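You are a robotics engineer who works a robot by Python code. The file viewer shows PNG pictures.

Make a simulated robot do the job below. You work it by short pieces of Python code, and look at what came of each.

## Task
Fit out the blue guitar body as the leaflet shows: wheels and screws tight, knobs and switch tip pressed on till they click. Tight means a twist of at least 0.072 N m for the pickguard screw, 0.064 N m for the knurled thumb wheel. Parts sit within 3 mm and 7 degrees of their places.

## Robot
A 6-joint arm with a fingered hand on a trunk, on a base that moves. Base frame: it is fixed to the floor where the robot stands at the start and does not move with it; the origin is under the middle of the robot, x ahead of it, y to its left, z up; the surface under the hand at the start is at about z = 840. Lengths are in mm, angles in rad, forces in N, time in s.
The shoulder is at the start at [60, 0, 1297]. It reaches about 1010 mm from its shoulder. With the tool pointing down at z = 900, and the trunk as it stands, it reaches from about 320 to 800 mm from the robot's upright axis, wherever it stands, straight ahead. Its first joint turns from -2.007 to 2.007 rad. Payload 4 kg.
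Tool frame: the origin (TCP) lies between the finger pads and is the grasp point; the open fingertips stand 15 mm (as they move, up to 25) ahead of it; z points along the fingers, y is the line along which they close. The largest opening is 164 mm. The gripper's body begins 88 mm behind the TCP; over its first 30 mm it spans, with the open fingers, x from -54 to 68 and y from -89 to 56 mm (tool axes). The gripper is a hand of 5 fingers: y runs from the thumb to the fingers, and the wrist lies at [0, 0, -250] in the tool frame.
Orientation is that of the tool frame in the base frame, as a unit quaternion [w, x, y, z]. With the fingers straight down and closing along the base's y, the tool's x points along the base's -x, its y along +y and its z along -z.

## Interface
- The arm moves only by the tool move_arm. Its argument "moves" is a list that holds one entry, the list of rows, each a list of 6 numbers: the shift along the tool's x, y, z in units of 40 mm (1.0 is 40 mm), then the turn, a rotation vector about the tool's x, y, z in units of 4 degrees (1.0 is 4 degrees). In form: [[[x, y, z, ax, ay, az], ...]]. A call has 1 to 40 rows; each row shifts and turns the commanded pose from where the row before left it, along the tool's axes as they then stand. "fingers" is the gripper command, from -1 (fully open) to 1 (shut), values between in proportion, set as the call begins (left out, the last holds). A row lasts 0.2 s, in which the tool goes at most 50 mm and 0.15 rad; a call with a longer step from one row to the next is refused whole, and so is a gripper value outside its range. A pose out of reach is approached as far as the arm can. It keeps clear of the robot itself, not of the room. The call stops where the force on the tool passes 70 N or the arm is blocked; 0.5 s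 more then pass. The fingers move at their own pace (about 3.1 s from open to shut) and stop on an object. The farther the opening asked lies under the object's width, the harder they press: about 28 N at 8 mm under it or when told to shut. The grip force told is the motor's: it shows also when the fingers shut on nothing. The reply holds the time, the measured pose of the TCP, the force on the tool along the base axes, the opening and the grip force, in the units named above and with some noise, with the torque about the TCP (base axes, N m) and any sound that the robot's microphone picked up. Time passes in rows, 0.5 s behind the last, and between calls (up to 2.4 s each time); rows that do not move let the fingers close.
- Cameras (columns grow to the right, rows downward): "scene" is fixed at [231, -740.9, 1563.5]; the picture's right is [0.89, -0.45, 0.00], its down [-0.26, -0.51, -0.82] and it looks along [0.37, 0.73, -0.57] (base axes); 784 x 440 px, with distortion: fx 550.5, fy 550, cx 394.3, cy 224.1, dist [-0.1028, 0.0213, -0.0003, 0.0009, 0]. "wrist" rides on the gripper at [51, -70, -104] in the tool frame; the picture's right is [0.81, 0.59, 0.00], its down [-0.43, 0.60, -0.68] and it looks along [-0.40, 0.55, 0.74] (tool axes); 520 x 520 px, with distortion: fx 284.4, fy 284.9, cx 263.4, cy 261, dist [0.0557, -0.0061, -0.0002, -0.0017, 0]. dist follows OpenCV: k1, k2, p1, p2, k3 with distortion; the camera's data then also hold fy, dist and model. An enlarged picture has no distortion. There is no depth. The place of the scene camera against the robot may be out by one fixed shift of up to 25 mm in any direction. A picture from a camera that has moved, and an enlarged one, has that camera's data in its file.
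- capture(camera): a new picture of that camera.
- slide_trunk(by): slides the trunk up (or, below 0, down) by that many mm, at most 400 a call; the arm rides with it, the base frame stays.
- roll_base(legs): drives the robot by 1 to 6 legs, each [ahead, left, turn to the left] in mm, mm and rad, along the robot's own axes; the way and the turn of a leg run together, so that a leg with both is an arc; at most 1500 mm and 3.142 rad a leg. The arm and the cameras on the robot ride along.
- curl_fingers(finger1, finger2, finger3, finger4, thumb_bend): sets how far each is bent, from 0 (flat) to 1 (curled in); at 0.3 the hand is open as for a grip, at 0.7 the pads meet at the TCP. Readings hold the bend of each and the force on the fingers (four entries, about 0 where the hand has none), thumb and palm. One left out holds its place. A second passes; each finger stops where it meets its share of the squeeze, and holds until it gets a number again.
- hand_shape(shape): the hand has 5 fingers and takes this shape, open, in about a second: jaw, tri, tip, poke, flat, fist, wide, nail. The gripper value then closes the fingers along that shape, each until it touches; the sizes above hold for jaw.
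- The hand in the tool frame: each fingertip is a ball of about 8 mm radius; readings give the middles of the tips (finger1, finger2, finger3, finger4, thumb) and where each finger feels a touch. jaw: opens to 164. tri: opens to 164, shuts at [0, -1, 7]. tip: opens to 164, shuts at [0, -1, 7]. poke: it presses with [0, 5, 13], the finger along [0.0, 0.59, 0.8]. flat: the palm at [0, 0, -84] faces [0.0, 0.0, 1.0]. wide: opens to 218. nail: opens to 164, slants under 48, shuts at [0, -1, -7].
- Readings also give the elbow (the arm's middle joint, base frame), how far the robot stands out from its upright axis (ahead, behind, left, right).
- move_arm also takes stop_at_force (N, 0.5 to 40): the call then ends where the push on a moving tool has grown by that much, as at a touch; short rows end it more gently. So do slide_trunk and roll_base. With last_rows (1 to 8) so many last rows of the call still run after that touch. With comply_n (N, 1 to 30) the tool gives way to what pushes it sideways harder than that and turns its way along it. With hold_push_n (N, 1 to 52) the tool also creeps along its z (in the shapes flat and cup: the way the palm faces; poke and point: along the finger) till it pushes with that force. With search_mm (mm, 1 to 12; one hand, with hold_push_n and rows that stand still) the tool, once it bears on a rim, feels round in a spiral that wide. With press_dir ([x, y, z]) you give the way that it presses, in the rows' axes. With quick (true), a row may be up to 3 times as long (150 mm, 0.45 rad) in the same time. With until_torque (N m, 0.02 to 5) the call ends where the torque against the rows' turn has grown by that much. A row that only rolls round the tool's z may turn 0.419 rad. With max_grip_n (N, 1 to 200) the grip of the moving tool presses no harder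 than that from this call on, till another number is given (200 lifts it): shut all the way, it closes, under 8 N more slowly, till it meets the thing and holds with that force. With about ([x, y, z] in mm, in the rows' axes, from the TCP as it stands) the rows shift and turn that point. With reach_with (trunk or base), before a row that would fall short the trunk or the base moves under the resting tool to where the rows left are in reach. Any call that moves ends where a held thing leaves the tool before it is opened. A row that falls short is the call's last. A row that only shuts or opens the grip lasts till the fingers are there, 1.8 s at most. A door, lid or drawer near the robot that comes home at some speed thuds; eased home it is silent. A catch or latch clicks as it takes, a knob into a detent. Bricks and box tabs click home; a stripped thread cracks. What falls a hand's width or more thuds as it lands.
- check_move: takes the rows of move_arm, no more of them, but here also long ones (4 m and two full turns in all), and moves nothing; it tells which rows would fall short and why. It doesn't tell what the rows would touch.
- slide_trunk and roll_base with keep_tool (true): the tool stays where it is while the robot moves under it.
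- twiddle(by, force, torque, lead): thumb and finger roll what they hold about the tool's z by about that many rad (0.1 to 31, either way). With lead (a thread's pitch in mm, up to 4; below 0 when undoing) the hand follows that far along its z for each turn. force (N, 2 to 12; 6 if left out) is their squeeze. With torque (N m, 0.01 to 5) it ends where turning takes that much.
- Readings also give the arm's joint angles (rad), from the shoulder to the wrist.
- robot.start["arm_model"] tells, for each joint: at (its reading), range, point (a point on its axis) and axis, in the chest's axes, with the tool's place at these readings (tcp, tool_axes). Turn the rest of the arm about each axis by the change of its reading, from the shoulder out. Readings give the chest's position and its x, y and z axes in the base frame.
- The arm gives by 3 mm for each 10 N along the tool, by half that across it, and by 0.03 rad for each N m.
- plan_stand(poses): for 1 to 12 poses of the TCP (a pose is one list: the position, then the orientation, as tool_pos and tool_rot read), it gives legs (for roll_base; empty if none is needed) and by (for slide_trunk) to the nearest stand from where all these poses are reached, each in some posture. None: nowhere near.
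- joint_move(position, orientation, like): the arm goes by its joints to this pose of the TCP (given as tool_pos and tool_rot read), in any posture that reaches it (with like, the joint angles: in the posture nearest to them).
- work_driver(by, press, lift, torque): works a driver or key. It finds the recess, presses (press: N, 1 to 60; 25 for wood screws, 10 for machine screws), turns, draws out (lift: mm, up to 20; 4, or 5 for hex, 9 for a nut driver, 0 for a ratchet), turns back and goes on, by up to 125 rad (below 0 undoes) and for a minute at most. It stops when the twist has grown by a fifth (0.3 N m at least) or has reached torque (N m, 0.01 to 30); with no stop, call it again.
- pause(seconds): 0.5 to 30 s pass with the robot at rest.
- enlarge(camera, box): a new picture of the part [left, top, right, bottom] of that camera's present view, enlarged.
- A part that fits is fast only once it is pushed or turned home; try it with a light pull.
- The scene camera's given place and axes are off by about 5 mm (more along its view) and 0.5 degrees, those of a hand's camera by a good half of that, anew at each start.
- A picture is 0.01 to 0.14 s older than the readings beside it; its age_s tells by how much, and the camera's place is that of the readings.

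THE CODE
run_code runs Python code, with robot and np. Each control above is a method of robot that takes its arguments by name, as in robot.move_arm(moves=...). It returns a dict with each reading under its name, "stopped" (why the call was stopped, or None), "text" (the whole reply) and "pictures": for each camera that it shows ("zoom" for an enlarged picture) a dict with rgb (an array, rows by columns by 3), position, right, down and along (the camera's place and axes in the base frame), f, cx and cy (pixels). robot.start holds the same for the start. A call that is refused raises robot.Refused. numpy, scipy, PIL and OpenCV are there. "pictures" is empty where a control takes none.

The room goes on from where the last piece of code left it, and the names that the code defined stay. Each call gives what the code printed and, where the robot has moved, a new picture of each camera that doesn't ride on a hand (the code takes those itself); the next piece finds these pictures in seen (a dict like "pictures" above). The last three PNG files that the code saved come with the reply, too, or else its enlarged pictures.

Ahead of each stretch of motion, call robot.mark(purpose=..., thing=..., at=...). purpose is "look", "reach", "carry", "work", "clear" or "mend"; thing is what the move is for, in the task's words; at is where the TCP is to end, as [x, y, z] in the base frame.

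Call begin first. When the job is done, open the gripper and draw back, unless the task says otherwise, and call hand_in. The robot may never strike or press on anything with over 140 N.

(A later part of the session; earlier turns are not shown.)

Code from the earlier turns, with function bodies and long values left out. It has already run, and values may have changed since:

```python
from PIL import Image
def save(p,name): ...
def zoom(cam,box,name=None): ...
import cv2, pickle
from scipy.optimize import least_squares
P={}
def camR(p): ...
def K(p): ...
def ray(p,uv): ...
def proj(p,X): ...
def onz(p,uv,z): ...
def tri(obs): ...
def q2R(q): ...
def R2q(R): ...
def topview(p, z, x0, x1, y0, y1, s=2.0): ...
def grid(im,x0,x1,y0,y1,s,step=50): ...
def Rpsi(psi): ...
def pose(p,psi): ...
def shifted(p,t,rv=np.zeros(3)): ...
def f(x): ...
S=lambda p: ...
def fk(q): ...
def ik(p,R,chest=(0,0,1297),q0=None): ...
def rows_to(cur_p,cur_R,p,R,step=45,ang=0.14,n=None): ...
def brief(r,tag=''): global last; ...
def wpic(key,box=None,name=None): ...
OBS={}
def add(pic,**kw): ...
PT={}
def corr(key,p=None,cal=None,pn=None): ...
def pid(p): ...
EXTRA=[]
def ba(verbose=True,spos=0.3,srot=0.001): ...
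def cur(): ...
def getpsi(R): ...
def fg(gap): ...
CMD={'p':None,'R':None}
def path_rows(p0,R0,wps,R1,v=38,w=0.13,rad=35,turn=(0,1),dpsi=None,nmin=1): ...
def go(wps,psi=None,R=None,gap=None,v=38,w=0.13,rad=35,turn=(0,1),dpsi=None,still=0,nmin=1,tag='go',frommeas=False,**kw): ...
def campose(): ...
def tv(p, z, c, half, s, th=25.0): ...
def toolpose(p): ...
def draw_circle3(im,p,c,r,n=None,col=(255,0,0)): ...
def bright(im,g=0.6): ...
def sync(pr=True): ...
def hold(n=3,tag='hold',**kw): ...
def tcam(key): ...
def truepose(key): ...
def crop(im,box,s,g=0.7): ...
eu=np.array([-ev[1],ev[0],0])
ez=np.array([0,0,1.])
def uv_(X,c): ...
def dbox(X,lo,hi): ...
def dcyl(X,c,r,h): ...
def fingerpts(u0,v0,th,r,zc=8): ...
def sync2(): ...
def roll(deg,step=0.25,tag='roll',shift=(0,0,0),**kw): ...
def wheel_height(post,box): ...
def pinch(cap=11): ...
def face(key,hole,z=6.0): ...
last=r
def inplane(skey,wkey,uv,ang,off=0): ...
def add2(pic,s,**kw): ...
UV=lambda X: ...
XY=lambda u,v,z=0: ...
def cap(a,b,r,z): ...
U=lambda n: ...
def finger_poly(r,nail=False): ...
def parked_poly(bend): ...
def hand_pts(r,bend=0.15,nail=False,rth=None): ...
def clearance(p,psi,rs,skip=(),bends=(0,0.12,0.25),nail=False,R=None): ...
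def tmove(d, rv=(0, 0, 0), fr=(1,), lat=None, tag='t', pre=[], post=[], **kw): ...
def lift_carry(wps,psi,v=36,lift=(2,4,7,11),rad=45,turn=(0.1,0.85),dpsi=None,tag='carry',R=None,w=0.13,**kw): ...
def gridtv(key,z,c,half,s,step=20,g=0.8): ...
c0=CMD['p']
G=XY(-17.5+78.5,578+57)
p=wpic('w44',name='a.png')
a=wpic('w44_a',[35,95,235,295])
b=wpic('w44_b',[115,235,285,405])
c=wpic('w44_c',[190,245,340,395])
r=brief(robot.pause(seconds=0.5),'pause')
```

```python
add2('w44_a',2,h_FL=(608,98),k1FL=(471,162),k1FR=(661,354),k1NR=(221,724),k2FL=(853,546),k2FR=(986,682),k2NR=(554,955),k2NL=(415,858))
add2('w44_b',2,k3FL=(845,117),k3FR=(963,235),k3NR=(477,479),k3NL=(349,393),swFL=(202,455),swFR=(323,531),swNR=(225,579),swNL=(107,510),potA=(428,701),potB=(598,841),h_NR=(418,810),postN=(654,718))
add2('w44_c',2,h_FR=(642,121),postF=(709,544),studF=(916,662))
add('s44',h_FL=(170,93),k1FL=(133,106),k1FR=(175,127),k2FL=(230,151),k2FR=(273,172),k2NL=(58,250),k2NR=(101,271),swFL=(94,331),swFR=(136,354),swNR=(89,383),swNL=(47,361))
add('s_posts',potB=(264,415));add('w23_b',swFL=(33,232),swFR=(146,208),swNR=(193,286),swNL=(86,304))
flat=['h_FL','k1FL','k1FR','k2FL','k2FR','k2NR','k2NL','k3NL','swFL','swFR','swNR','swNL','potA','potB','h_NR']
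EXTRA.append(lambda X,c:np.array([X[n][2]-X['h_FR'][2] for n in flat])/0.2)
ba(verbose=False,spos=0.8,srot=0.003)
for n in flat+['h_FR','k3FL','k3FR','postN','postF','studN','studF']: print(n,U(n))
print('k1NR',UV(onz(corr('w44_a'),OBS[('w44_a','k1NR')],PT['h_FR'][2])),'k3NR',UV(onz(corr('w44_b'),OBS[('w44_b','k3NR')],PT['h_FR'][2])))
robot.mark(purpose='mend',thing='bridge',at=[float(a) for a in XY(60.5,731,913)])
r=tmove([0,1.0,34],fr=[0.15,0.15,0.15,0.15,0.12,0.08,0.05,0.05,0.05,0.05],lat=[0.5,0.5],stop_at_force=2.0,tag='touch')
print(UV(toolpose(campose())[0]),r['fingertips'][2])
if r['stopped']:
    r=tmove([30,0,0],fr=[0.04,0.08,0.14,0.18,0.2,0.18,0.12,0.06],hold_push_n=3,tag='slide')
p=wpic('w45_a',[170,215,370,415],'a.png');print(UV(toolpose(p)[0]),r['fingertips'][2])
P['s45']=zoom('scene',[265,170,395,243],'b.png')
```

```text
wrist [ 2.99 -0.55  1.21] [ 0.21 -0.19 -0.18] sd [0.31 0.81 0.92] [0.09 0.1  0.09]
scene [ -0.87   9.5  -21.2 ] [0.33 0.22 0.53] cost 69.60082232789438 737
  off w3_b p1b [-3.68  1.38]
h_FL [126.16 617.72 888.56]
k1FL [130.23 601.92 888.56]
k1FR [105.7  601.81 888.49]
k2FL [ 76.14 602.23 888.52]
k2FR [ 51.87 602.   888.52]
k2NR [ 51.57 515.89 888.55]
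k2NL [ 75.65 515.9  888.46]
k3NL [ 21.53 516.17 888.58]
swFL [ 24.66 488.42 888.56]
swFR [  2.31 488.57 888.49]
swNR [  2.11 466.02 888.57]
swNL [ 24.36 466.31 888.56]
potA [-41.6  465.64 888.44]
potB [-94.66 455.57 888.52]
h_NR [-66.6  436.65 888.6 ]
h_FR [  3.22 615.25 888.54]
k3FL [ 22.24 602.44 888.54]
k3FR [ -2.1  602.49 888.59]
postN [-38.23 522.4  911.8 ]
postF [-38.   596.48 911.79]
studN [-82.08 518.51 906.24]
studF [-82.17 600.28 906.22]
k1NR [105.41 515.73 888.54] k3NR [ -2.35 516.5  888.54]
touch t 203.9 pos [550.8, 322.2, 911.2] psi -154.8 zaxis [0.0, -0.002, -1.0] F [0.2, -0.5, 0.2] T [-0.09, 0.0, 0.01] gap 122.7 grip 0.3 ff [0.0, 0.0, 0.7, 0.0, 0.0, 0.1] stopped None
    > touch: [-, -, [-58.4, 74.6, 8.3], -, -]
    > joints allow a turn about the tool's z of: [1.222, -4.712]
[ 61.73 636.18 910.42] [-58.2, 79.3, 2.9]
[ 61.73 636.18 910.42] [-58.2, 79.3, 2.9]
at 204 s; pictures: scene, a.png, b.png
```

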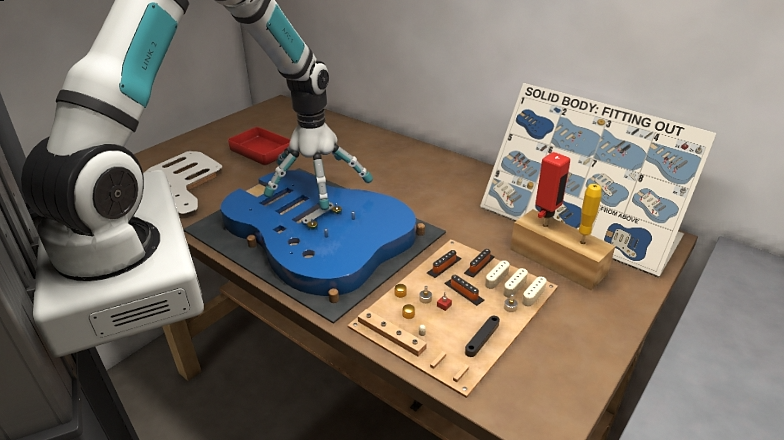

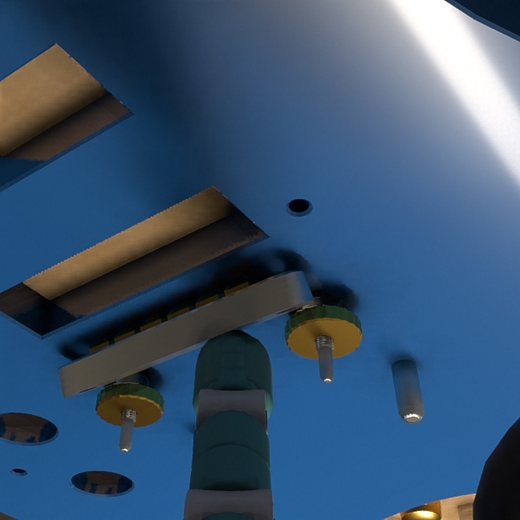

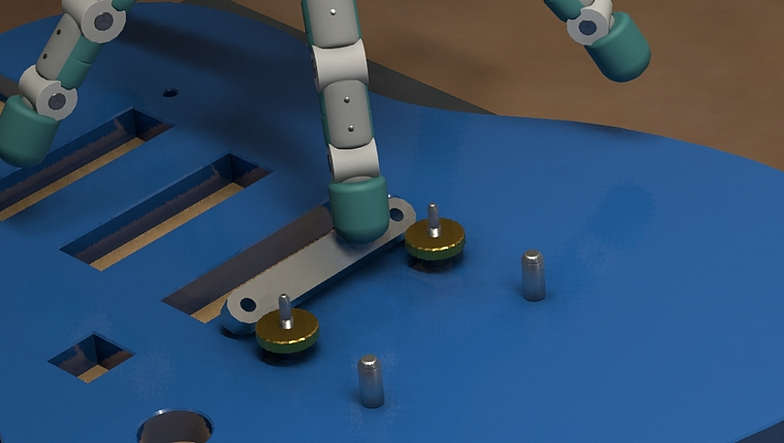

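```python
r=tmove([30,0,0],fr=[0.04,0.08,0.14,0.18,0.2,0.18,0.12,0.06],hold_push_n=1.6,tag='slide')
p=wpic('w46_a',[170,215,370,415],'a.png');print(UV(toolpose(p)[0]),r['fingertips'][2])
P['s46']=zoom('scene',[265,170,395,243],'b.png')
```

```text
slide t 205.9 pos [578.5, 335.0, 908.0] psi -154.8 zaxis [0.0, 0.0, -1.0] F [0.4, -0.1, 0.0] T [-0.01, -0.02, 0.01] gap 122.7 grip 0.0 ff [0.0, 0.0, 0.1, 0.0, 0.0, 0.1] stopped None
    > joints allow a turn about the tool's z of: [1.222, -4.712]
[ 60.62 665.46 907.2 ] [-57.5, 79.0, 2.6]
at 206 s; pictures: scene, a.png, b.png
```

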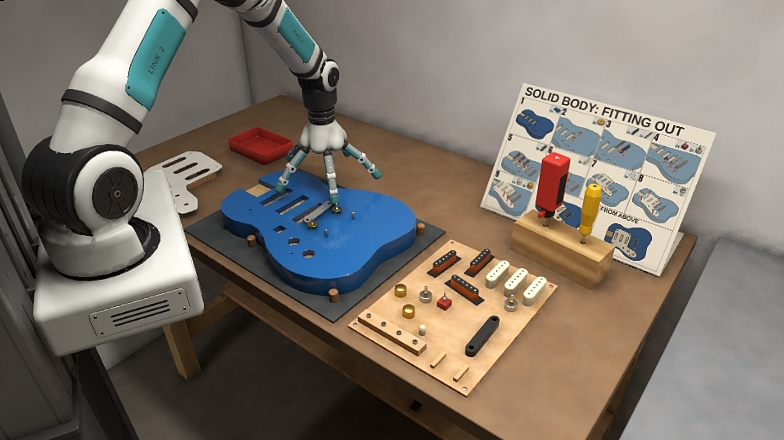

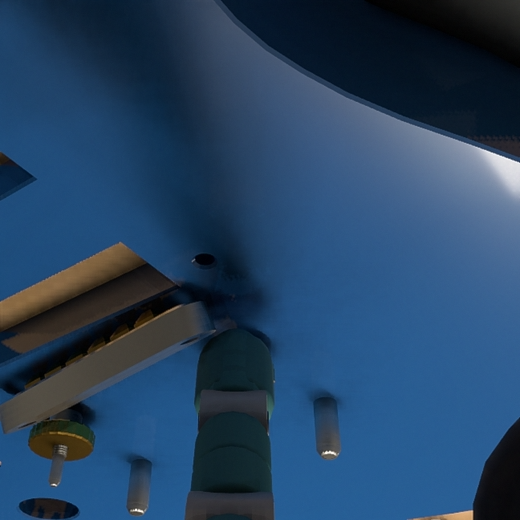

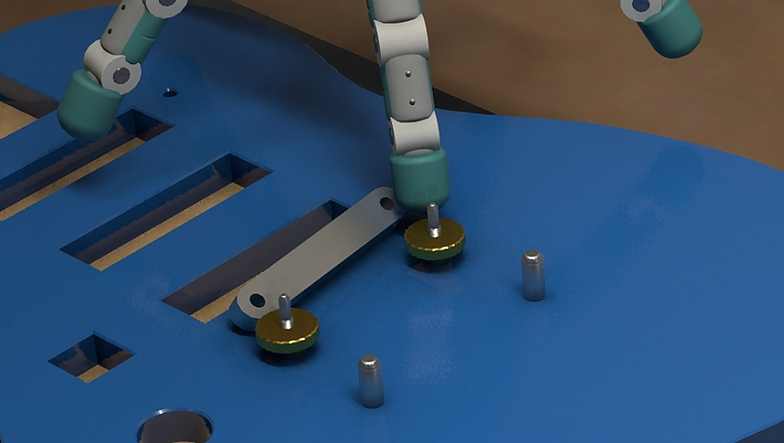

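```python
add('w46_a',postN=(54,484),studN=(137,510),studF=(329,454),h_FR=(205,260))
ba(verbose=False,spos=0.8,srot=0.003)
a=UV(onz(corr('s46'),(257.5,300),899.8));b=UV(onz(corr('s46'),(387,203),899.8));print(a,b,np.linalg.norm(a-b),np.degrees(np.arctan2(b[0]-a[0],b[1]-a[1])))
tp,tR=truepose('w46_a');print(UV(tp),UV(tp+tR@np.array([-57.5,78.7,2.8])))
```

```text
wrist [ 2.98 -0.54  1.22] [ 0.21 -0.18 -0.18] sd [0.31 0.81 0.91] [0.09 0.1  0.09]
scene [ -0.85   9.49 -21.23] [0.33 0.22 0.53] cost 69.90114343465191 751
  off w3_b p1b [-3.69  1.38]
[-19.07 526.65 899.8 ] [-10.28 600.15 899.8 ] 74.01769620459599 6.820660602096754
[ 60.58 665.48 907.08] [-18.14 608.   904.39]
at 206 s; pictures: none, as the robot has not moved
```

```python
robot.mark(purpose='mend',thing='bridge',at=[float(a) for a in XY(46,621,899)])
def trows(pts,step):
    # rows through relative tool-frame points, no turn
    rows=[];p=np.zeros(3)
    for q,s in zip(pts,step if not np.isscalar(step) else [step]*len(pts)):
        q=np.array(q,float);n=max(1,int(np.ceil(np.linalg.norm(q-p)/s)))
        rows+=[[float(a) for a in np.r_[(q-p)/n/40,0,0,0]]]*n;p=q
    return rows
rows=trows([(0,0,-7),(-8,0,-11),(-38,4,-11),(-45,5.3,-7),(-45,5.3,-1),(-45,5.5,3),(-45.5,9.5,5.5)],[5,9,12,8,3,1.2,1.2])
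r=brief(robot.move_arm(moves=[rows]),'tip');CMD['p']=None
p=wpic('w47_a',[170,215,370,415],'a.png');print(UV(toolpose(p)[0]),r['fingertips'][2])
P['s47']=zoom('scene',[265,170,395,243],'b.png')
```

```text
tip t 210.0 pos [541.1, 307.2, 904.2] psi -154.8 zaxis [0.0, -0.002, -1.0] F [-0.1, 1.4, -0.2] T [0.06, -0.01, -0.02] gap 122.7 grip 0.0 ff [0.1, 0.0, 0.1, 0.0, 0.0, 0.0] stopped None
    > joints allow a turn about the tool's z of: [1.222, -4.712]
[ 52.71 620.01 902.65] [-54.9, 79.0, 4.1]
at 210 s; pictures: scene, a.png, b.png
```

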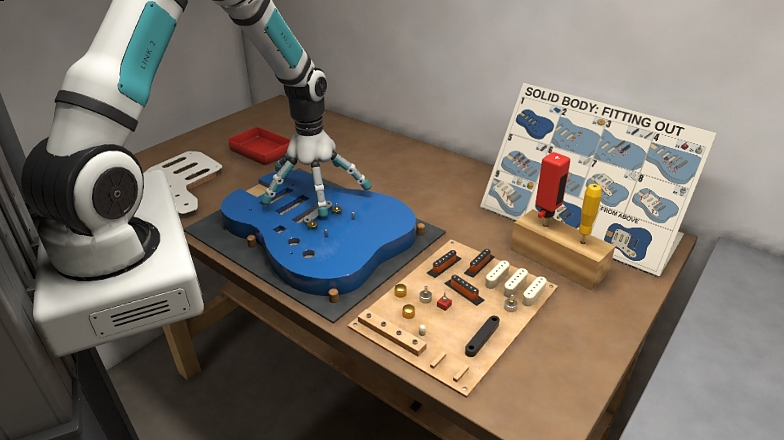

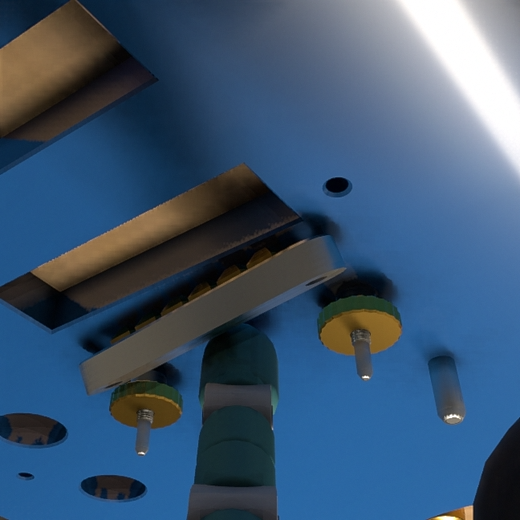

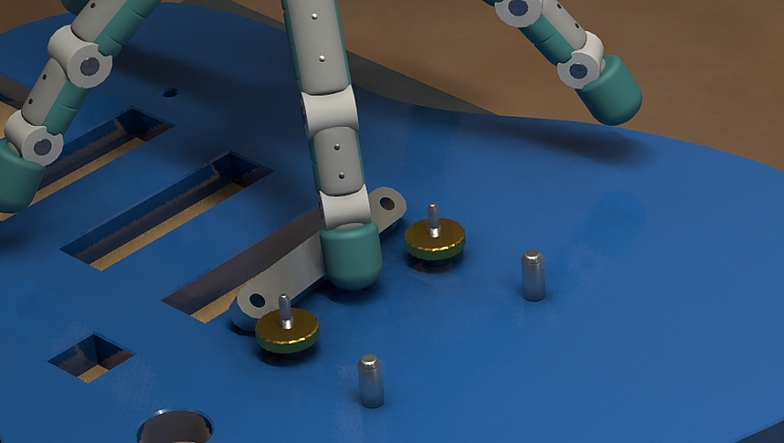

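```python
add('w47_a',postN=(141,453),postF=(365,377),studF=(454,418),h_FR=(337,187))
ba(verbose=False,spos=0.8,srot=0.003)
tp,tR=truepose('w47_a');ball=tp+tR@np.array(last['fingertips'][2]);print(UV(tp),UV(ball))
def line3(im,p,A,B,col=(255,0,0),s=1):
    uv=(proj(p,np.array([A,B]))+0.5)*s-0.5;cv2.line(im,tuple(np.round(uv[0]*16).astype(int).tolist()),tuple(np.round(uv[1]*16).astype(int).tolist()),col,1,cv2.LINE_AA,4)
def scaled(p,s):
    q=dict(p);q['f']=p['f']*s;q['cx']=(p['cx']+0.5)*s-0.5;q['cy']=(p['cy']+0.5)*s-0.5
    if 'fy' in p:q['fy']=p['fy']*s
    q['rgb']=cv2.resize(np.asarray(p['rgb']),None,fx=s,fy=s,interpolation=cv2.INTER_CUBIC);return q
def draw_bridge(im,p,a,b,th,Wd=12.8,Hh=9.2):
    # a,b: hole centres on the underside; th: lean of the underside's normal from up toward -u
    e=(b-a)/np.linalg.norm(b-a);side=np.cross(e,ez);side/=np.linalg.norm(side)
    n=np.cos(np.radians(th))*ez+np.sin(np.radians(th))*side;t=np.cos(np.radians(th))*side-np.sin(np.radians(th))*ez
    for st,sn,col in((1,0,(255,0,0)),(-1,0,(255,255,0)),(1,1,(255,0,255)),(-1,1,(0,255,255))):
        o=st*Wd/2*t-sn*Hh*n;line3(im,p,a+o,b+o,col)
    for c in(a,b): draw_circle3(im,p,c,2.7,n,(0,255,0))
    return [UV((a+b)/2+st*Wd/2*t-sn*Hh*n) for st,sn in((1,0),(-1,0),(1,1),(-1,1))]
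wpic('w47_b',[190,285,320,415])
A_,B_=XY(*a),XY(*b)
for k,nm,s in(('w47_b','a.png',2),('s47','b.png',3)):
    p=scaled(corr(k),s);im=bright(p['rgb'],0.6);c=draw_bridge(im,p,A_,B_,27);draw_circle3(im,p,ball,8)
    Image.fromarray(im if k[0]=='w' else im[480:1120,600:1500]).save(nm)
print(c)
```

```text
wrist [ 3.   -0.55  1.24] [ 0.21 -0.19 -0.19] sd [0.3  0.81 0.91] [0.08 0.09 0.08]
scene [ -0.94   9.39 -21.2 ] [0.33 0.21 0.53] cost 72.31586391030724 765
  off w3_b p1b [-3.69  1.37]
[ 51.98 619.69 902.54] [-27.02 564.8  898.45]
[array([-20.34, 564.08, 896.89]), array([ -9.01, 562.72, 902.71]), array([-16.19, 563.58, 888.7 ]), array([ -4.87, 562.23, 894.51])]
at 210 s; pictures: a.png, b.png
```

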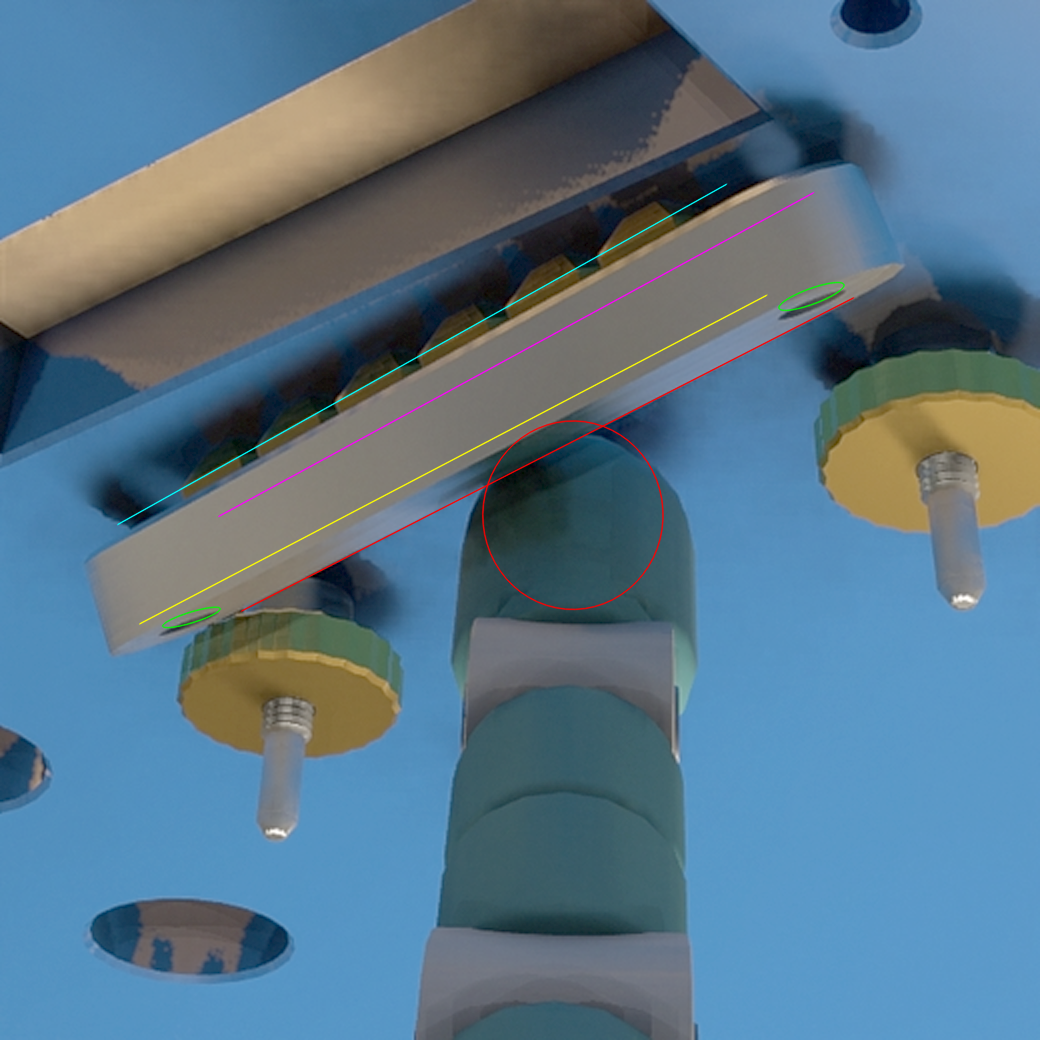

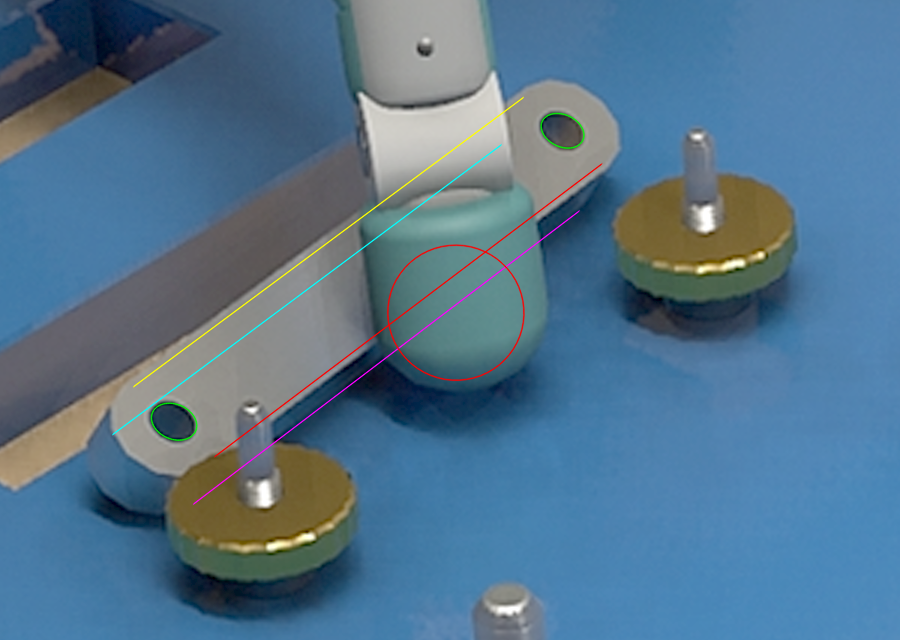

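```python
Image.fromarray(gridtv('w38_a',853.8,(-405.2,510),(50,20),10,step=5)).save('a.png')
pw=scaled(corr('w47_b'),2);ps=scaled(corr('s47'),3)
E=[(pw,(-1,1),[(330,421),(700,214)]),(pw,(-1,0),[(300,559),(760,318)]),(pw,(1,0),[(830,308)]),
   (ps,(-1,0),[(750,838),(1100,588)]),(ps,(1,0),[(900,886),(1190,660)]),(ps,(1,1),[(1170,693)])]
Hl=[(pw,0,(190,622)),(pw,1,(808,304)),(ps,0,(773,901)),(ps,1,(1162,610))]
def f(x):
    a=XY(x[0],x[1],x[2]);b=XY(x[3],x[4],x[2]);th,Wd,Hh=x[5:8]
    e=(b-a)/np.linalg.norm(b-a);side=np.cross(e,ez);n=np.cos(th)*ez+np.sin(th)*side;t=np.cos(th)*side-np.sin(th)*ez;r=[]
    for p,(st,sn),pts in E:
        o=st*Wd/2*t-sn*Hh*n;u1,u2=proj(p,[a+o,b+o]);d=(u2-u1)/np.linalg.norm(u2-u1)
        r+=[(q[0]-u1[0])*d[1]-(q[1]-u1[1])*d[0] for q in pts]
    for p,i,q in Hl: r+=list(proj(p,(a,b)[i])-q)
    r.append(((a+Wd/2*t-Hh*n)[2]-888.6)*5)
    return r
s=least_squares(f,[-19,526.6,899.8,-10.3,600,0.5,14,9]);print(s.x,np.degrees(s.x[5]),np.round(s.fun,1))
x=s.x;print(draw_bridge(np.zeros((10,10,3),np.uint8),pw,XY(x[0],x[1],x[2]),XY(x[3],x[4],x[2]),np.degrees(x[5]),x[6],x[7]))
```

```text
[-19.46 526.3  900.19 -10.75 599.64   0.61  14.41   9.06] 35.09394744751007 [-1.   1.  -1.9  0.6 -2.1  3.3 -3.7 -3.2  2.1  1.2  0.5  1.7  1.   1.3  0.4 -0.1 -0.3  0.5  0.2]
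[array([-20.96, 563.66, 896.05]), array([ -9.25, 562.27, 904.33]), array([-15.79, 563.05, 888.64]), array([ -4.08, 561.66, 896.92])]
at 210 s; pictures: a.png
```

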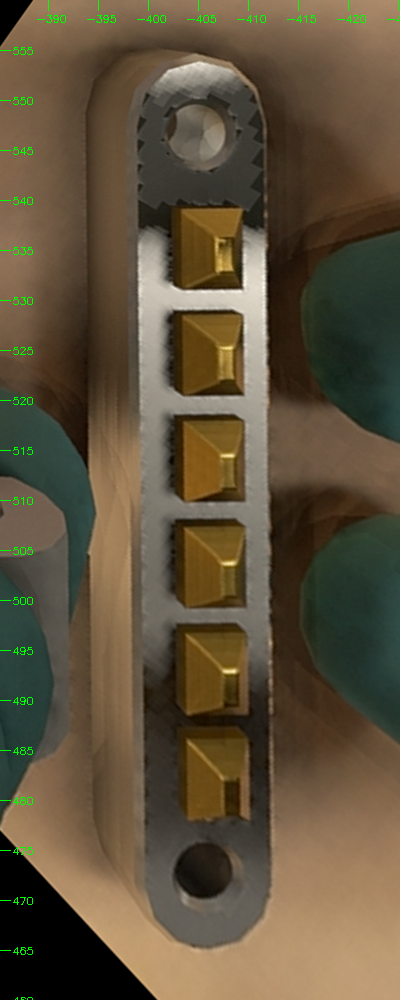

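```python
G=XY(-21.5,560)
print(clearance(np.r_[G[:2],889.3],-154.9,(26,),nail=True,bends=(0,)),clearance(np.r_[(G-11*eu)[:2],897],-154.9,(26,),nail=True,bends=(0,)))
robot.mark(purpose='mend',thing='bridge',at=[G[0],G[1],889])
r=tmove([0,3,-42],fr=[0.1,0.2,0.3,0.25,0.15],tag='up')
r=brief(robot.hand_shape(shape='nail'),'shape')
sync2()
r=go([[G[0],G[1],945]],psi=-154.9,gap=36,v=9,still=2)
r=go([[G[0],G[1],905]],v=14)
print(r['fingertips'],r['bend'])
p=wpic('w48_a',[165,130,405,370],'a.png');print(UV(toolpose(p)[0]),getpsi(toolpose(p)[1]))
P['s48']=zoom('scene',[265,170,395,243],'b.png')
```

```text
[('f2', 'posts', 0.3), ('f3', 'posts', 0.9), ('f2', 'studs', 6.6), ('f3', 'studs', 6.9)] [('f2', 'studs', 4.1), ('f3', 'studs', 4.8), ('f2', 'posts', 8.1), ('f3', 'posts', 8.7)]
up t 211.4 pos [542.6, 305.1, 945.5] psi -154.8 zaxis [0.002, 0.0, -1.0] F [-0.3, -0.5, -0.4] T [0.01, -0.02, 0.02] gap 122.7 grip 0.1 ff [0.1, 0.1, 0.0, 0.0, 0.0, 0.1] stopped None
    > joints allow a turn about the tool's z of: [1.222, -4.712]
shape t 212.3 pos [542.5, 305.2, 945.2] psi -154.8 zaxis [0.002, 0.0, -1.0] F [0.4, 0.1, 0.2] T [0.0, -0.06, 0.01] gap 163.7 grip 0.1 ff [0.1, 0.0, 0.0, 0.0, 0.0, 0.0] stopped None
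go t 215.5 pos [518.0, 216.5, 946.1] psi -154.8 zaxis [0.002, 0.0, -1.0] F [-0.4, 0.3, -0.5] T [0.01, 0.01, -0.01] gap 35.7 grip 0.0 ff [0.0, 0.0, 0.0, 0.0, 0.0, 0.1] stopped None
    > mean force: [0.12, -0.17, -0.45]
    > joints allow a turn about the tool's z of: [1.222, -4.538]
    err [ 1.76 -1.58  1.1 ]
go t 216.9 pos [517.3, 219.0, 904.5] psi -154.8 zaxis [0.002, 0.0, -1.0] F [0.4, 0.2, -0.4] T [-0.04, -0.03, 0.0] gap 35.3 grip 0.0 ff [0.0, 0.0, 0.0, 0.1, 0.0, 0.0] stopped None
    > joints allow a turn about the tool's z of: [1.222, -4.538]
    err [ 1.06  0.92 -0.5 ]
[[112.9, -36.8, -10.9], [14.3, 21.4, -7.9], [-14.5, 21.1, -7.4], [-112.8, -36.4, -11.4], [0.0, -25.2, -7.2]] [0.0, 0.66, 0.66, 0.0, 0.56]
[-20.84 561.28 904.48] -154.87166288633497
at 217 s; pictures: scene, a.png, b.png
```

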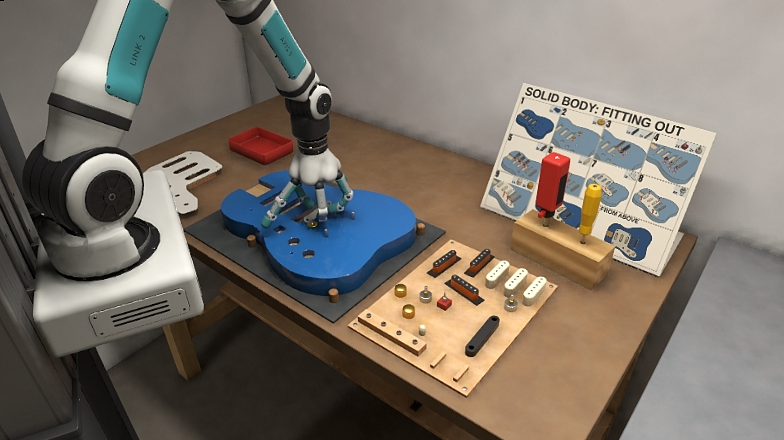

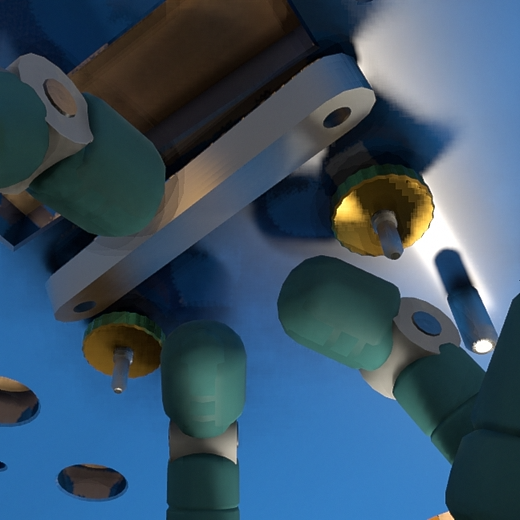

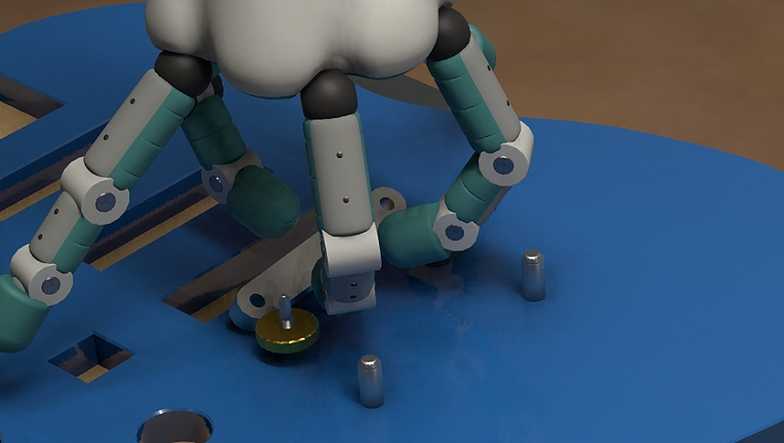

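```python
r=tmove([-1.2,0,15.5],fr=[0.25,0.25,0.2,0.15,0.1,0.05],lat=[0.5,0.5],stop_at_force=2.0,tag='touch')
z0=toolpose(campose())[0];print(UV(z0))
robot.mark(purpose='mend',thing='bridge',at=[float(a) for a in XY(-33,560,898)])
rows=trows([(0,2.3,-0.3),(0,12.5,-8.5)],[1.2,1.5])
r=brief(robot.move_arm(moves=[rows]),'scoop');CMD['p']=None
p=wpic('w49_a',[165,130,405,370],'a.png');print(UV(toolpose(p)[0]),r['fingertips'])
P['s49']=zoom('scene',[265,170,395,243],'b.png')
```

```text
touch t 218.7 pos [515.7, 217.2, 890.5] psi -154.8 zaxis [0.002, -0.002, -1.0] F [-0.1, 0.3, 0.0] T [0.01, 0.04, 0.01] gap 35.3 grip 0.1 ff [0.0, 0.1, 0.1, 0.0, 0.0, 0.0] stopped stopped in row 6: the force on the tool changed by as much as was asked; the commanded pose now lies on the row's line, as far along as the tool got
    > joints allow a turn about the tool's z of: [1.222, -4.538]
    > stopped in row 6: the force on the tool changed by as much as was asked; the commanded pose now lies on the row's line, as far along as the tool got
[-20.5  559.76 888.43]
scoop t 221.4 pos [520.6, 205.6, 898.3] psi -154.8 zaxis [0.002, 0.0, -1.0] F [-0.8, 0.2, 0.4] T [-0.03, -0.01, -0.06] gap 36.1 grip 0.0 ff [0.0, 0.1, 0.0, 0.0, 0.7, 0.1] stopped None
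    > touch: [-, -, -, -, [0.8, -21.2, -1.3]]
    > joints allow a turn about the tool's z of: [1.396, -4.538]
[-33.64 557.62 898.  ] [[112.9, -36.8, -10.9], [16.0, 21.4, -7.1], [-14.5, 21.1, -7.4], [-112.8, -36.4, -11.4], [0.0, -25.2, -7.2]]
at 221 s; pictures: scene, a.png, b.png
```

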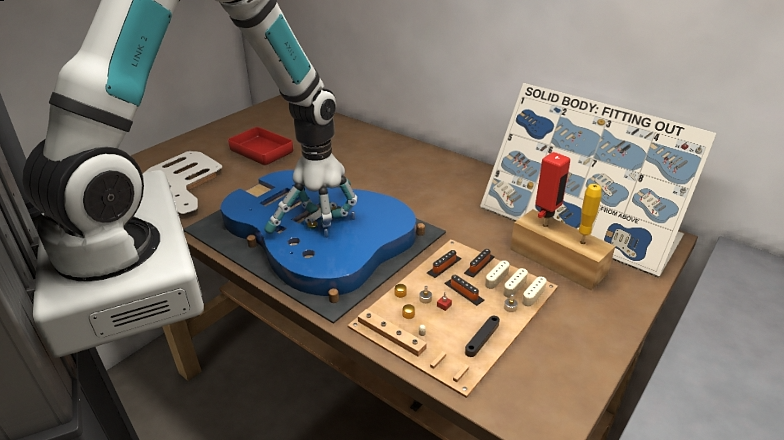

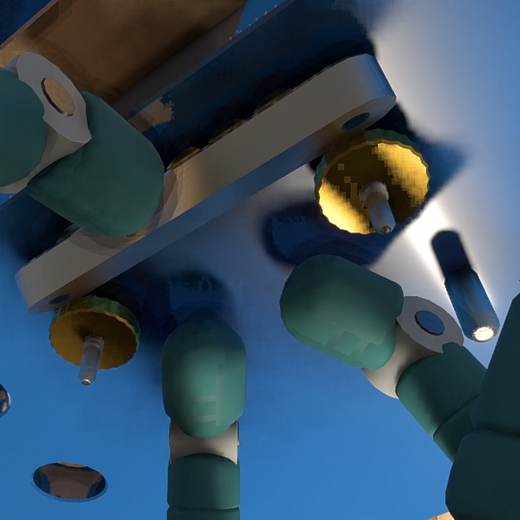

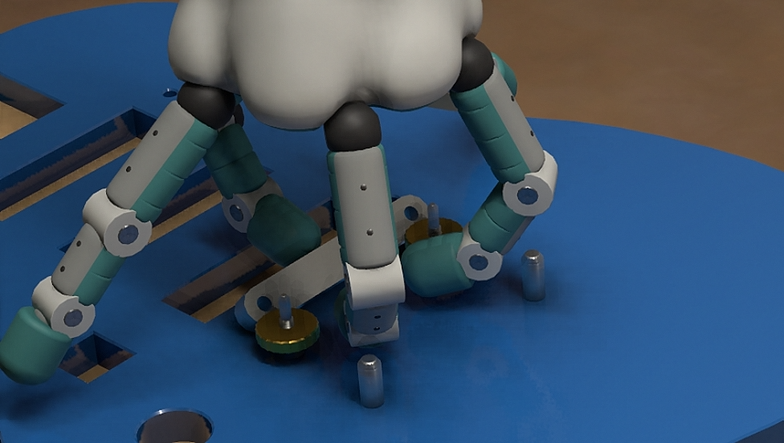

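```python
rows=trows([(0,2.5,-2.0),(0,5.5,-3.2)],[0.8,0.8])
r=brief(robot.move_arm(moves=[rows],stop_at_force=4),'scoop');CMD['p']=None
p=wpic('w50_a',[165,130,405,370],'a.png');print(UV(toolpose(p)[0]),r['fingertips'])
P['s50']=zoom('scene',[265,170,395,243],'b.png')
```

```text
scoop t 224.3 pos [524.8, 201.6, 901.7] psi -154.8 zaxis [0.002, 0.0, -1.0] F [0.7, 0.6, -0.5] T [0.02, -0.01, 0.03] gap 35.4 grip 0.0 ff [0.0, 0.1, 0.0, 0.0, 0.0, 0.1] stopped stopped in row 10: the force on the tool changed by as much as was asked; the commanded pose now lies on the row's line, as far along as the tool got
    > joints allow a turn about the tool's z of: [1.396, -4.538]
    > stopped in row 10: the force on the tool changed by as much as was asked; the commanded pose now lies on the row's line, as far along as the tool got
[-38.07 559.25 900.22] [[112.9, -36.8, -10.9], [16.0, 21.4, -7.1], [-14.5, 21.1, -7.4], [-112.8, -36.4, -11.4], [0.0, -25.2, -8.2]]
at 224 s; pictures: scene, a.png, b.png
```

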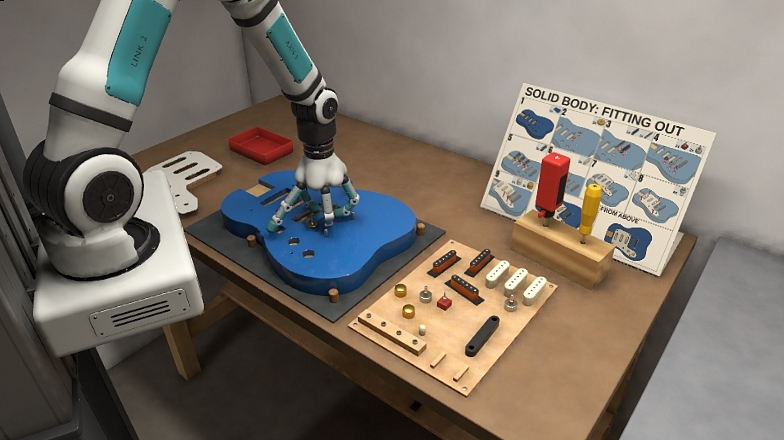

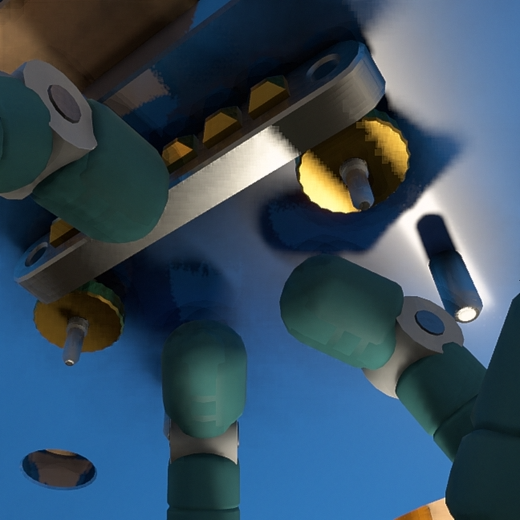

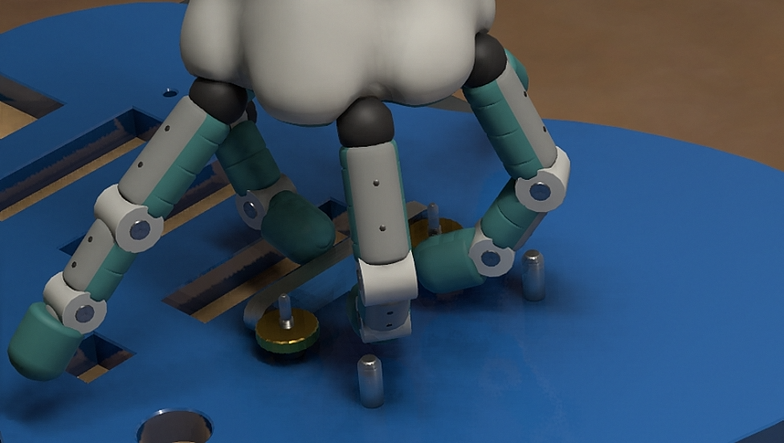

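```python
add('w50_a',postN=(69,362),postF=(365,205),studF=(466,314),potB=(59,469))
ba(verbose=False,spos=0.8,srot=0.003)
hn=onz(corr('w50_a'),(37,254),895.5);hf=onz(corr('w50_a'),(324,68),895.5);print(UV(hn),UV(hf))
tp,tR=truepose('w50_a');c=(hn+hf)/2;print(UV(tp))
tgt=c+eu*(-9+10.5-5.7);tgt[2]=890.9;d=tR.T@(tgt-tp);print(d)
robot.mark(purpose='mend',thing='bridge',at=[float(a) for a in tgt])
r=tmove(d,fr=[0.05,0.2,0.35,0.3,0.1],lat=[0.3,0.4,0.3],tag='set')
r=hold(1,gap=0,max_grip_n=7,tag='close');print(r['fingertips'],r['bend'])
p=wpic('w51_a',[165,150,385,370],'a.png');print(UV(toolpose(p)[0]))
P['s51']=zoom('scene',[265,170,395,243],'b.png')
```

```text
wrist [ 3.01 -0.58  1.22] [ 0.2  -0.19 -0.19] sd [0.3  0.81 0.91] [0.08 0.09 0.08]
scene [ -1.01   9.4  -21.17] [0.33 0.21 0.53] cost 72.99282552907836 779
  off w3_b p1b [-3.68  1.35]
[-19.18 527.11 895.5 ] [-18.96 601.12 895.5 ]
[-37.47 559.41 900.1 ]
[  4.73 -14.21   9.17]
set t 225.6 pos [520.0, 216.2, 891.8] psi -154.8 zaxis [0.0, -0.002, -1.0] F [-0.5, -0.8, -0.3] T [0.01, -0.02, -0.04] gap 35.6 grip 0.1 ff [0.0, 0.7, 0.0, 0.1, 0.0, 0.1] stopped None
    > touch: [-, [22.4, 20.1, -8.2], -, -, -]
    > joints allow a turn about the tool's z of: [1.222, -4.538]
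close t 227.1 pos [520.1, 216.4, 891.8] psi -154.8 zaxis [0.002, 0.0, -1.0] F [0.5, -0.1, -0.9] T [0.03, -0.03, 0.02] gap 10.8 grip 6.7 ff [0.0, 3.4, 3.2, 0.0, 5.6, 0.0] stopped None
    > mean force: [0.04, -0.38, 0.21]
    > touch: [-, [6.4, 5.2, -3.8], [-7.8, 4.5, -3.7], -, [0.0, -9.6, -6.0]]
    > joints allow a turn about the tool's z of: [1.222, -4.538]
[[109.5, -36.3, -6.9], [7.0, 9.8, -7.3], [-8.0, 11.8, -7.3], [-109.5, -35.8, -7.8], [-0.3, -13.8, -7.4]] [0.08, 0.73, 0.73, 0.09, 0.61]
[-21.8  564.21 889.64]
at 227 s; pictures: scene, a.png, b.png
```

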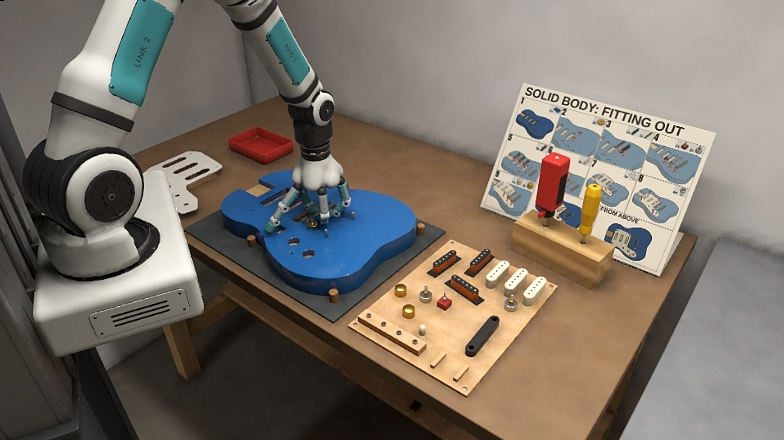

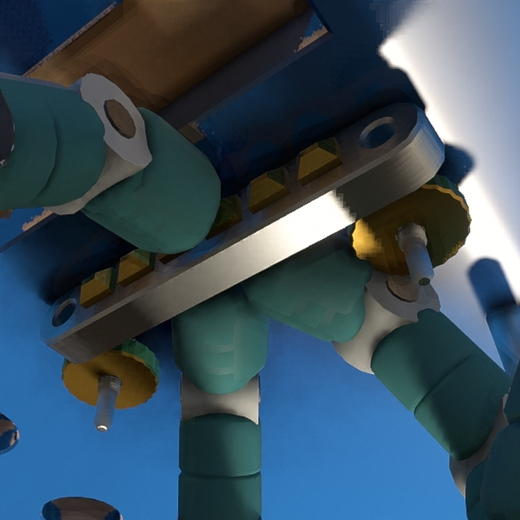

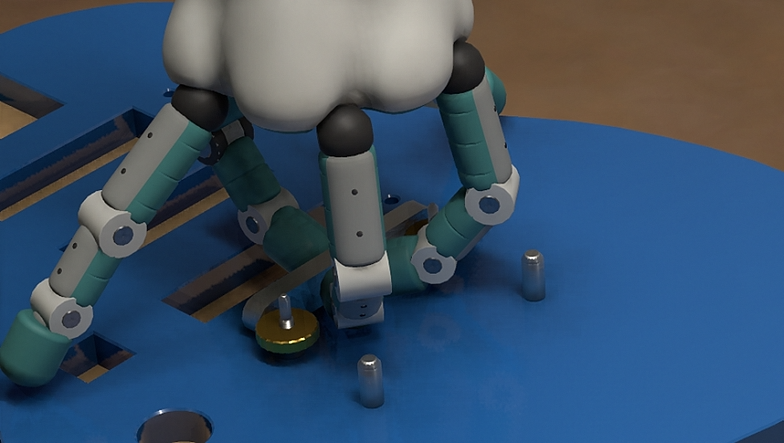

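```python
robot.mark(purpose='mend',thing='bridge',at=[float(a) for a in XY(-139,562,890)])
r=brief(robot.curl_fingers(finger1=0,finger4=0),'flat')
c0,_=sync2();G=XY(-139,562)
r=go([c0+1.0*eu+[0,0,8],c0+1.0*eu+[0,0,33],[G[0],G[1],c0[2]+33],[G[0],G[1],c0[2]+5]],v=13,rad=7)
ff=r['finger forces']
if min(ff[1],ff[2],ff[4])>1:
    r=tmove([0,0,6],fr=[0.25,0.25,0.25,0.25],stop_at_force=2.0,tag='set')
p=wpic('w52_a',[165,150,385,370],'a.png');print(UV(toolpose(p)[0]),r['fingertips'],r['bend'])
P['s52']=zoom('scene',[295,185,425,258],'b.png')
```

```text
flat t 228.1 pos [520.1, 216.4, 891.8] psi -154.8 zaxis [0.002, 0.0, -1.0] F [0.1, 0.4, -0.1] T [0.02, -0.03, -0.01] gap 94.3 grip 7.0 ff [0.1, 3.9, 3.6, 0.1, 6.7, 0.0] stopped None
    > mean force: [-0.08, 0.2, 0.27]
    > touch: [-, [6.4, 5.4, -5.2], [-7.3, 5.0, -4.9], -, [-0.5, -8.7, -7.3]]
go t 231.7 pos [568.5, 110.4, 896.5] psi -154.8 zaxis [0.002, 0.0, -1.0] F [-1.1, 0.1, -0.7] T [-0.01, -0.01, -0.02] gap 94.1 grip 7.3 ff [0.0, 3.7, 3.9, 0.0, 6.8, 0.0] stopped None
    > touch: [-, [6.0, 4.5, -5.3], [-7.4, 5.5, -5.0], -, [-0.6, -9.2, -6.6]]
    > joints allow a turn about the tool's z of: [1.571, -4.363]
    err [ 0.61 -2.13  0.81]
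set t 233.2 pos [569.0, 111.6, 891.8] psi -154.8 zaxis [0.002, 0.0, -1.0] F [-1.0, -1.0, 0.7] T [0.0, -0.04, 0.04] gap 94.2 grip 7.0 ff [0.3, 3.7, 3.7, 0.0, 6.8, 0.0] stopped stopped in row 4: the force on the tool changed by as much as was asked; the commanded pose now lies on the row's line, as far along as the tool got
    > touch: [[107.3, -33.7, 2.2], [5.5, 4.9, -4.7], [-6.2, 5.3, -5.3], -, [0.8, -8.8, -6.3]]
    > joints allow a turn about the tool's z of: [1.571, -4.363]
    > stopped in row 4: the force on the tool changed by as much as was asked; the commanded pose now lies on the row's line, as far along as the tool got
[-140.01  561.17  890.39] [[106.8, -33.9, -4.7], [7.0, 9.8, -7.3], [-6.4, 11.3, -6.4], [-111.7, -35.8, -10.5], [-0.3, -13.8, -7.4]] [0.1, 0.73, 0.73, 0.04, 0.61]
at 233 s; pictures: scene, a.png, b.png
```

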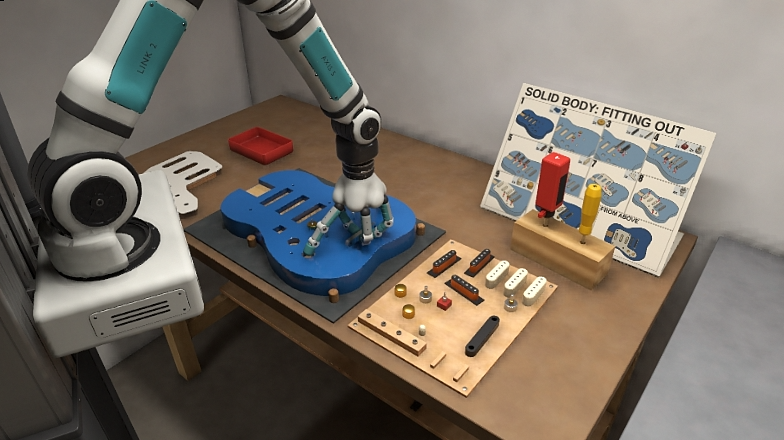

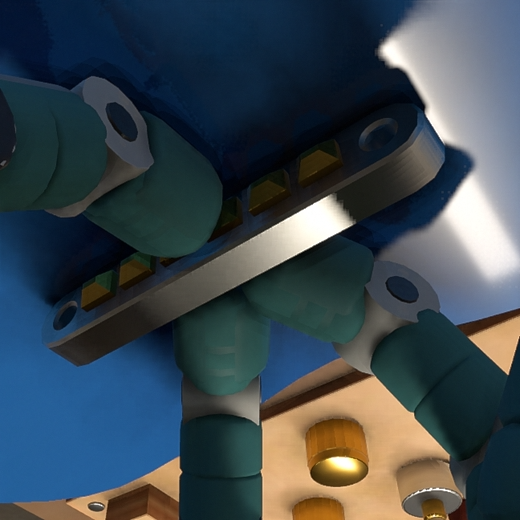

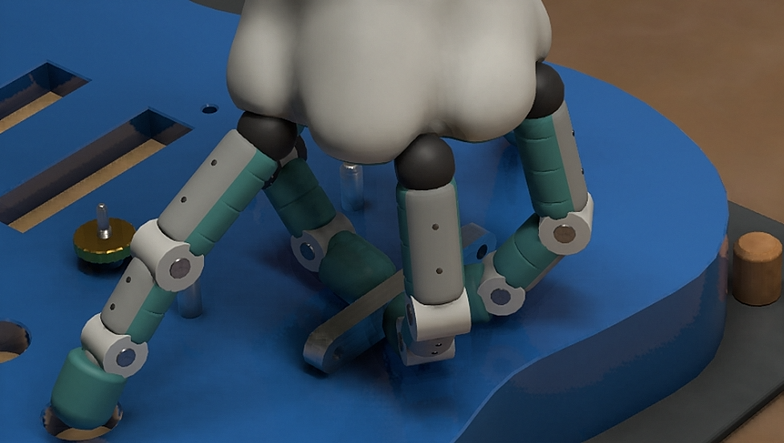

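```python
robot.mark(purpose='mend',thing='bridge',at=[float(a) for a in XY(-164,561,901)])
r=hold(1,gap=36,max_grip_n=200,tag='open')
rows=trows([(0,10.5,1.2),(0,13.7,-2.8),(0,17,-7),(0,21,-9.8),(0,24,-10.8)],[3.5,1.3,1.3,1.3,1.5])
r=brief(robot.move_arm(moves=[rows]),'scoop');CMD['p']=None
p=wpic('w53_a',[165,130,405,370],'a.png');print(UV(toolpose(p)[0]),r['fingertips'])
P['s53']=zoom('scene',[295,185,425,258],'b.png')
```

```text
open t 234.7 pos [569.0, 111.6, 891.9] psi -154.8 zaxis [0.002, 0.0, -1.0] F [0.3, -0.1, 0.5] T [0.04, 0.01, 0.01] gap 35.4 grip 0.0 ff [0.0, 0.1, 0.0, 0.0, 0.0, 0.1] stopped None
    > mean force: [0.31, 0.02, -0.15]
    > joints allow a turn about the tool's z of: [1.571, -4.363]
scoop t 239.1 pos [578.9, 90.3, 901.7] psi -154.8 zaxis [0.002, 0.0, -1.0] F [0.0, 0.2, -0.8] T [0.01, 0.02, 0.01] gap 36.3 grip 0.1 ff [0.1, 0.1, 0.0, 0.0, 0.4, 0.0] stopped None
    > touch: [-, -, -, -, [0.4, -20.5, -2.1]]
    > joints allow a turn about the tool's z of: [1.571, -4.363]
[-163.55  562.48  901.69] [[112.0, -36.9, -10.5], [15.2, 20.9, -7.1], [-15.4, 20.9, -8.3], [-112.1, -35.9, -9.8], [-0.4, -25.5, -8.0]]
at 239 s; pictures: scene, a.png, b.png
```

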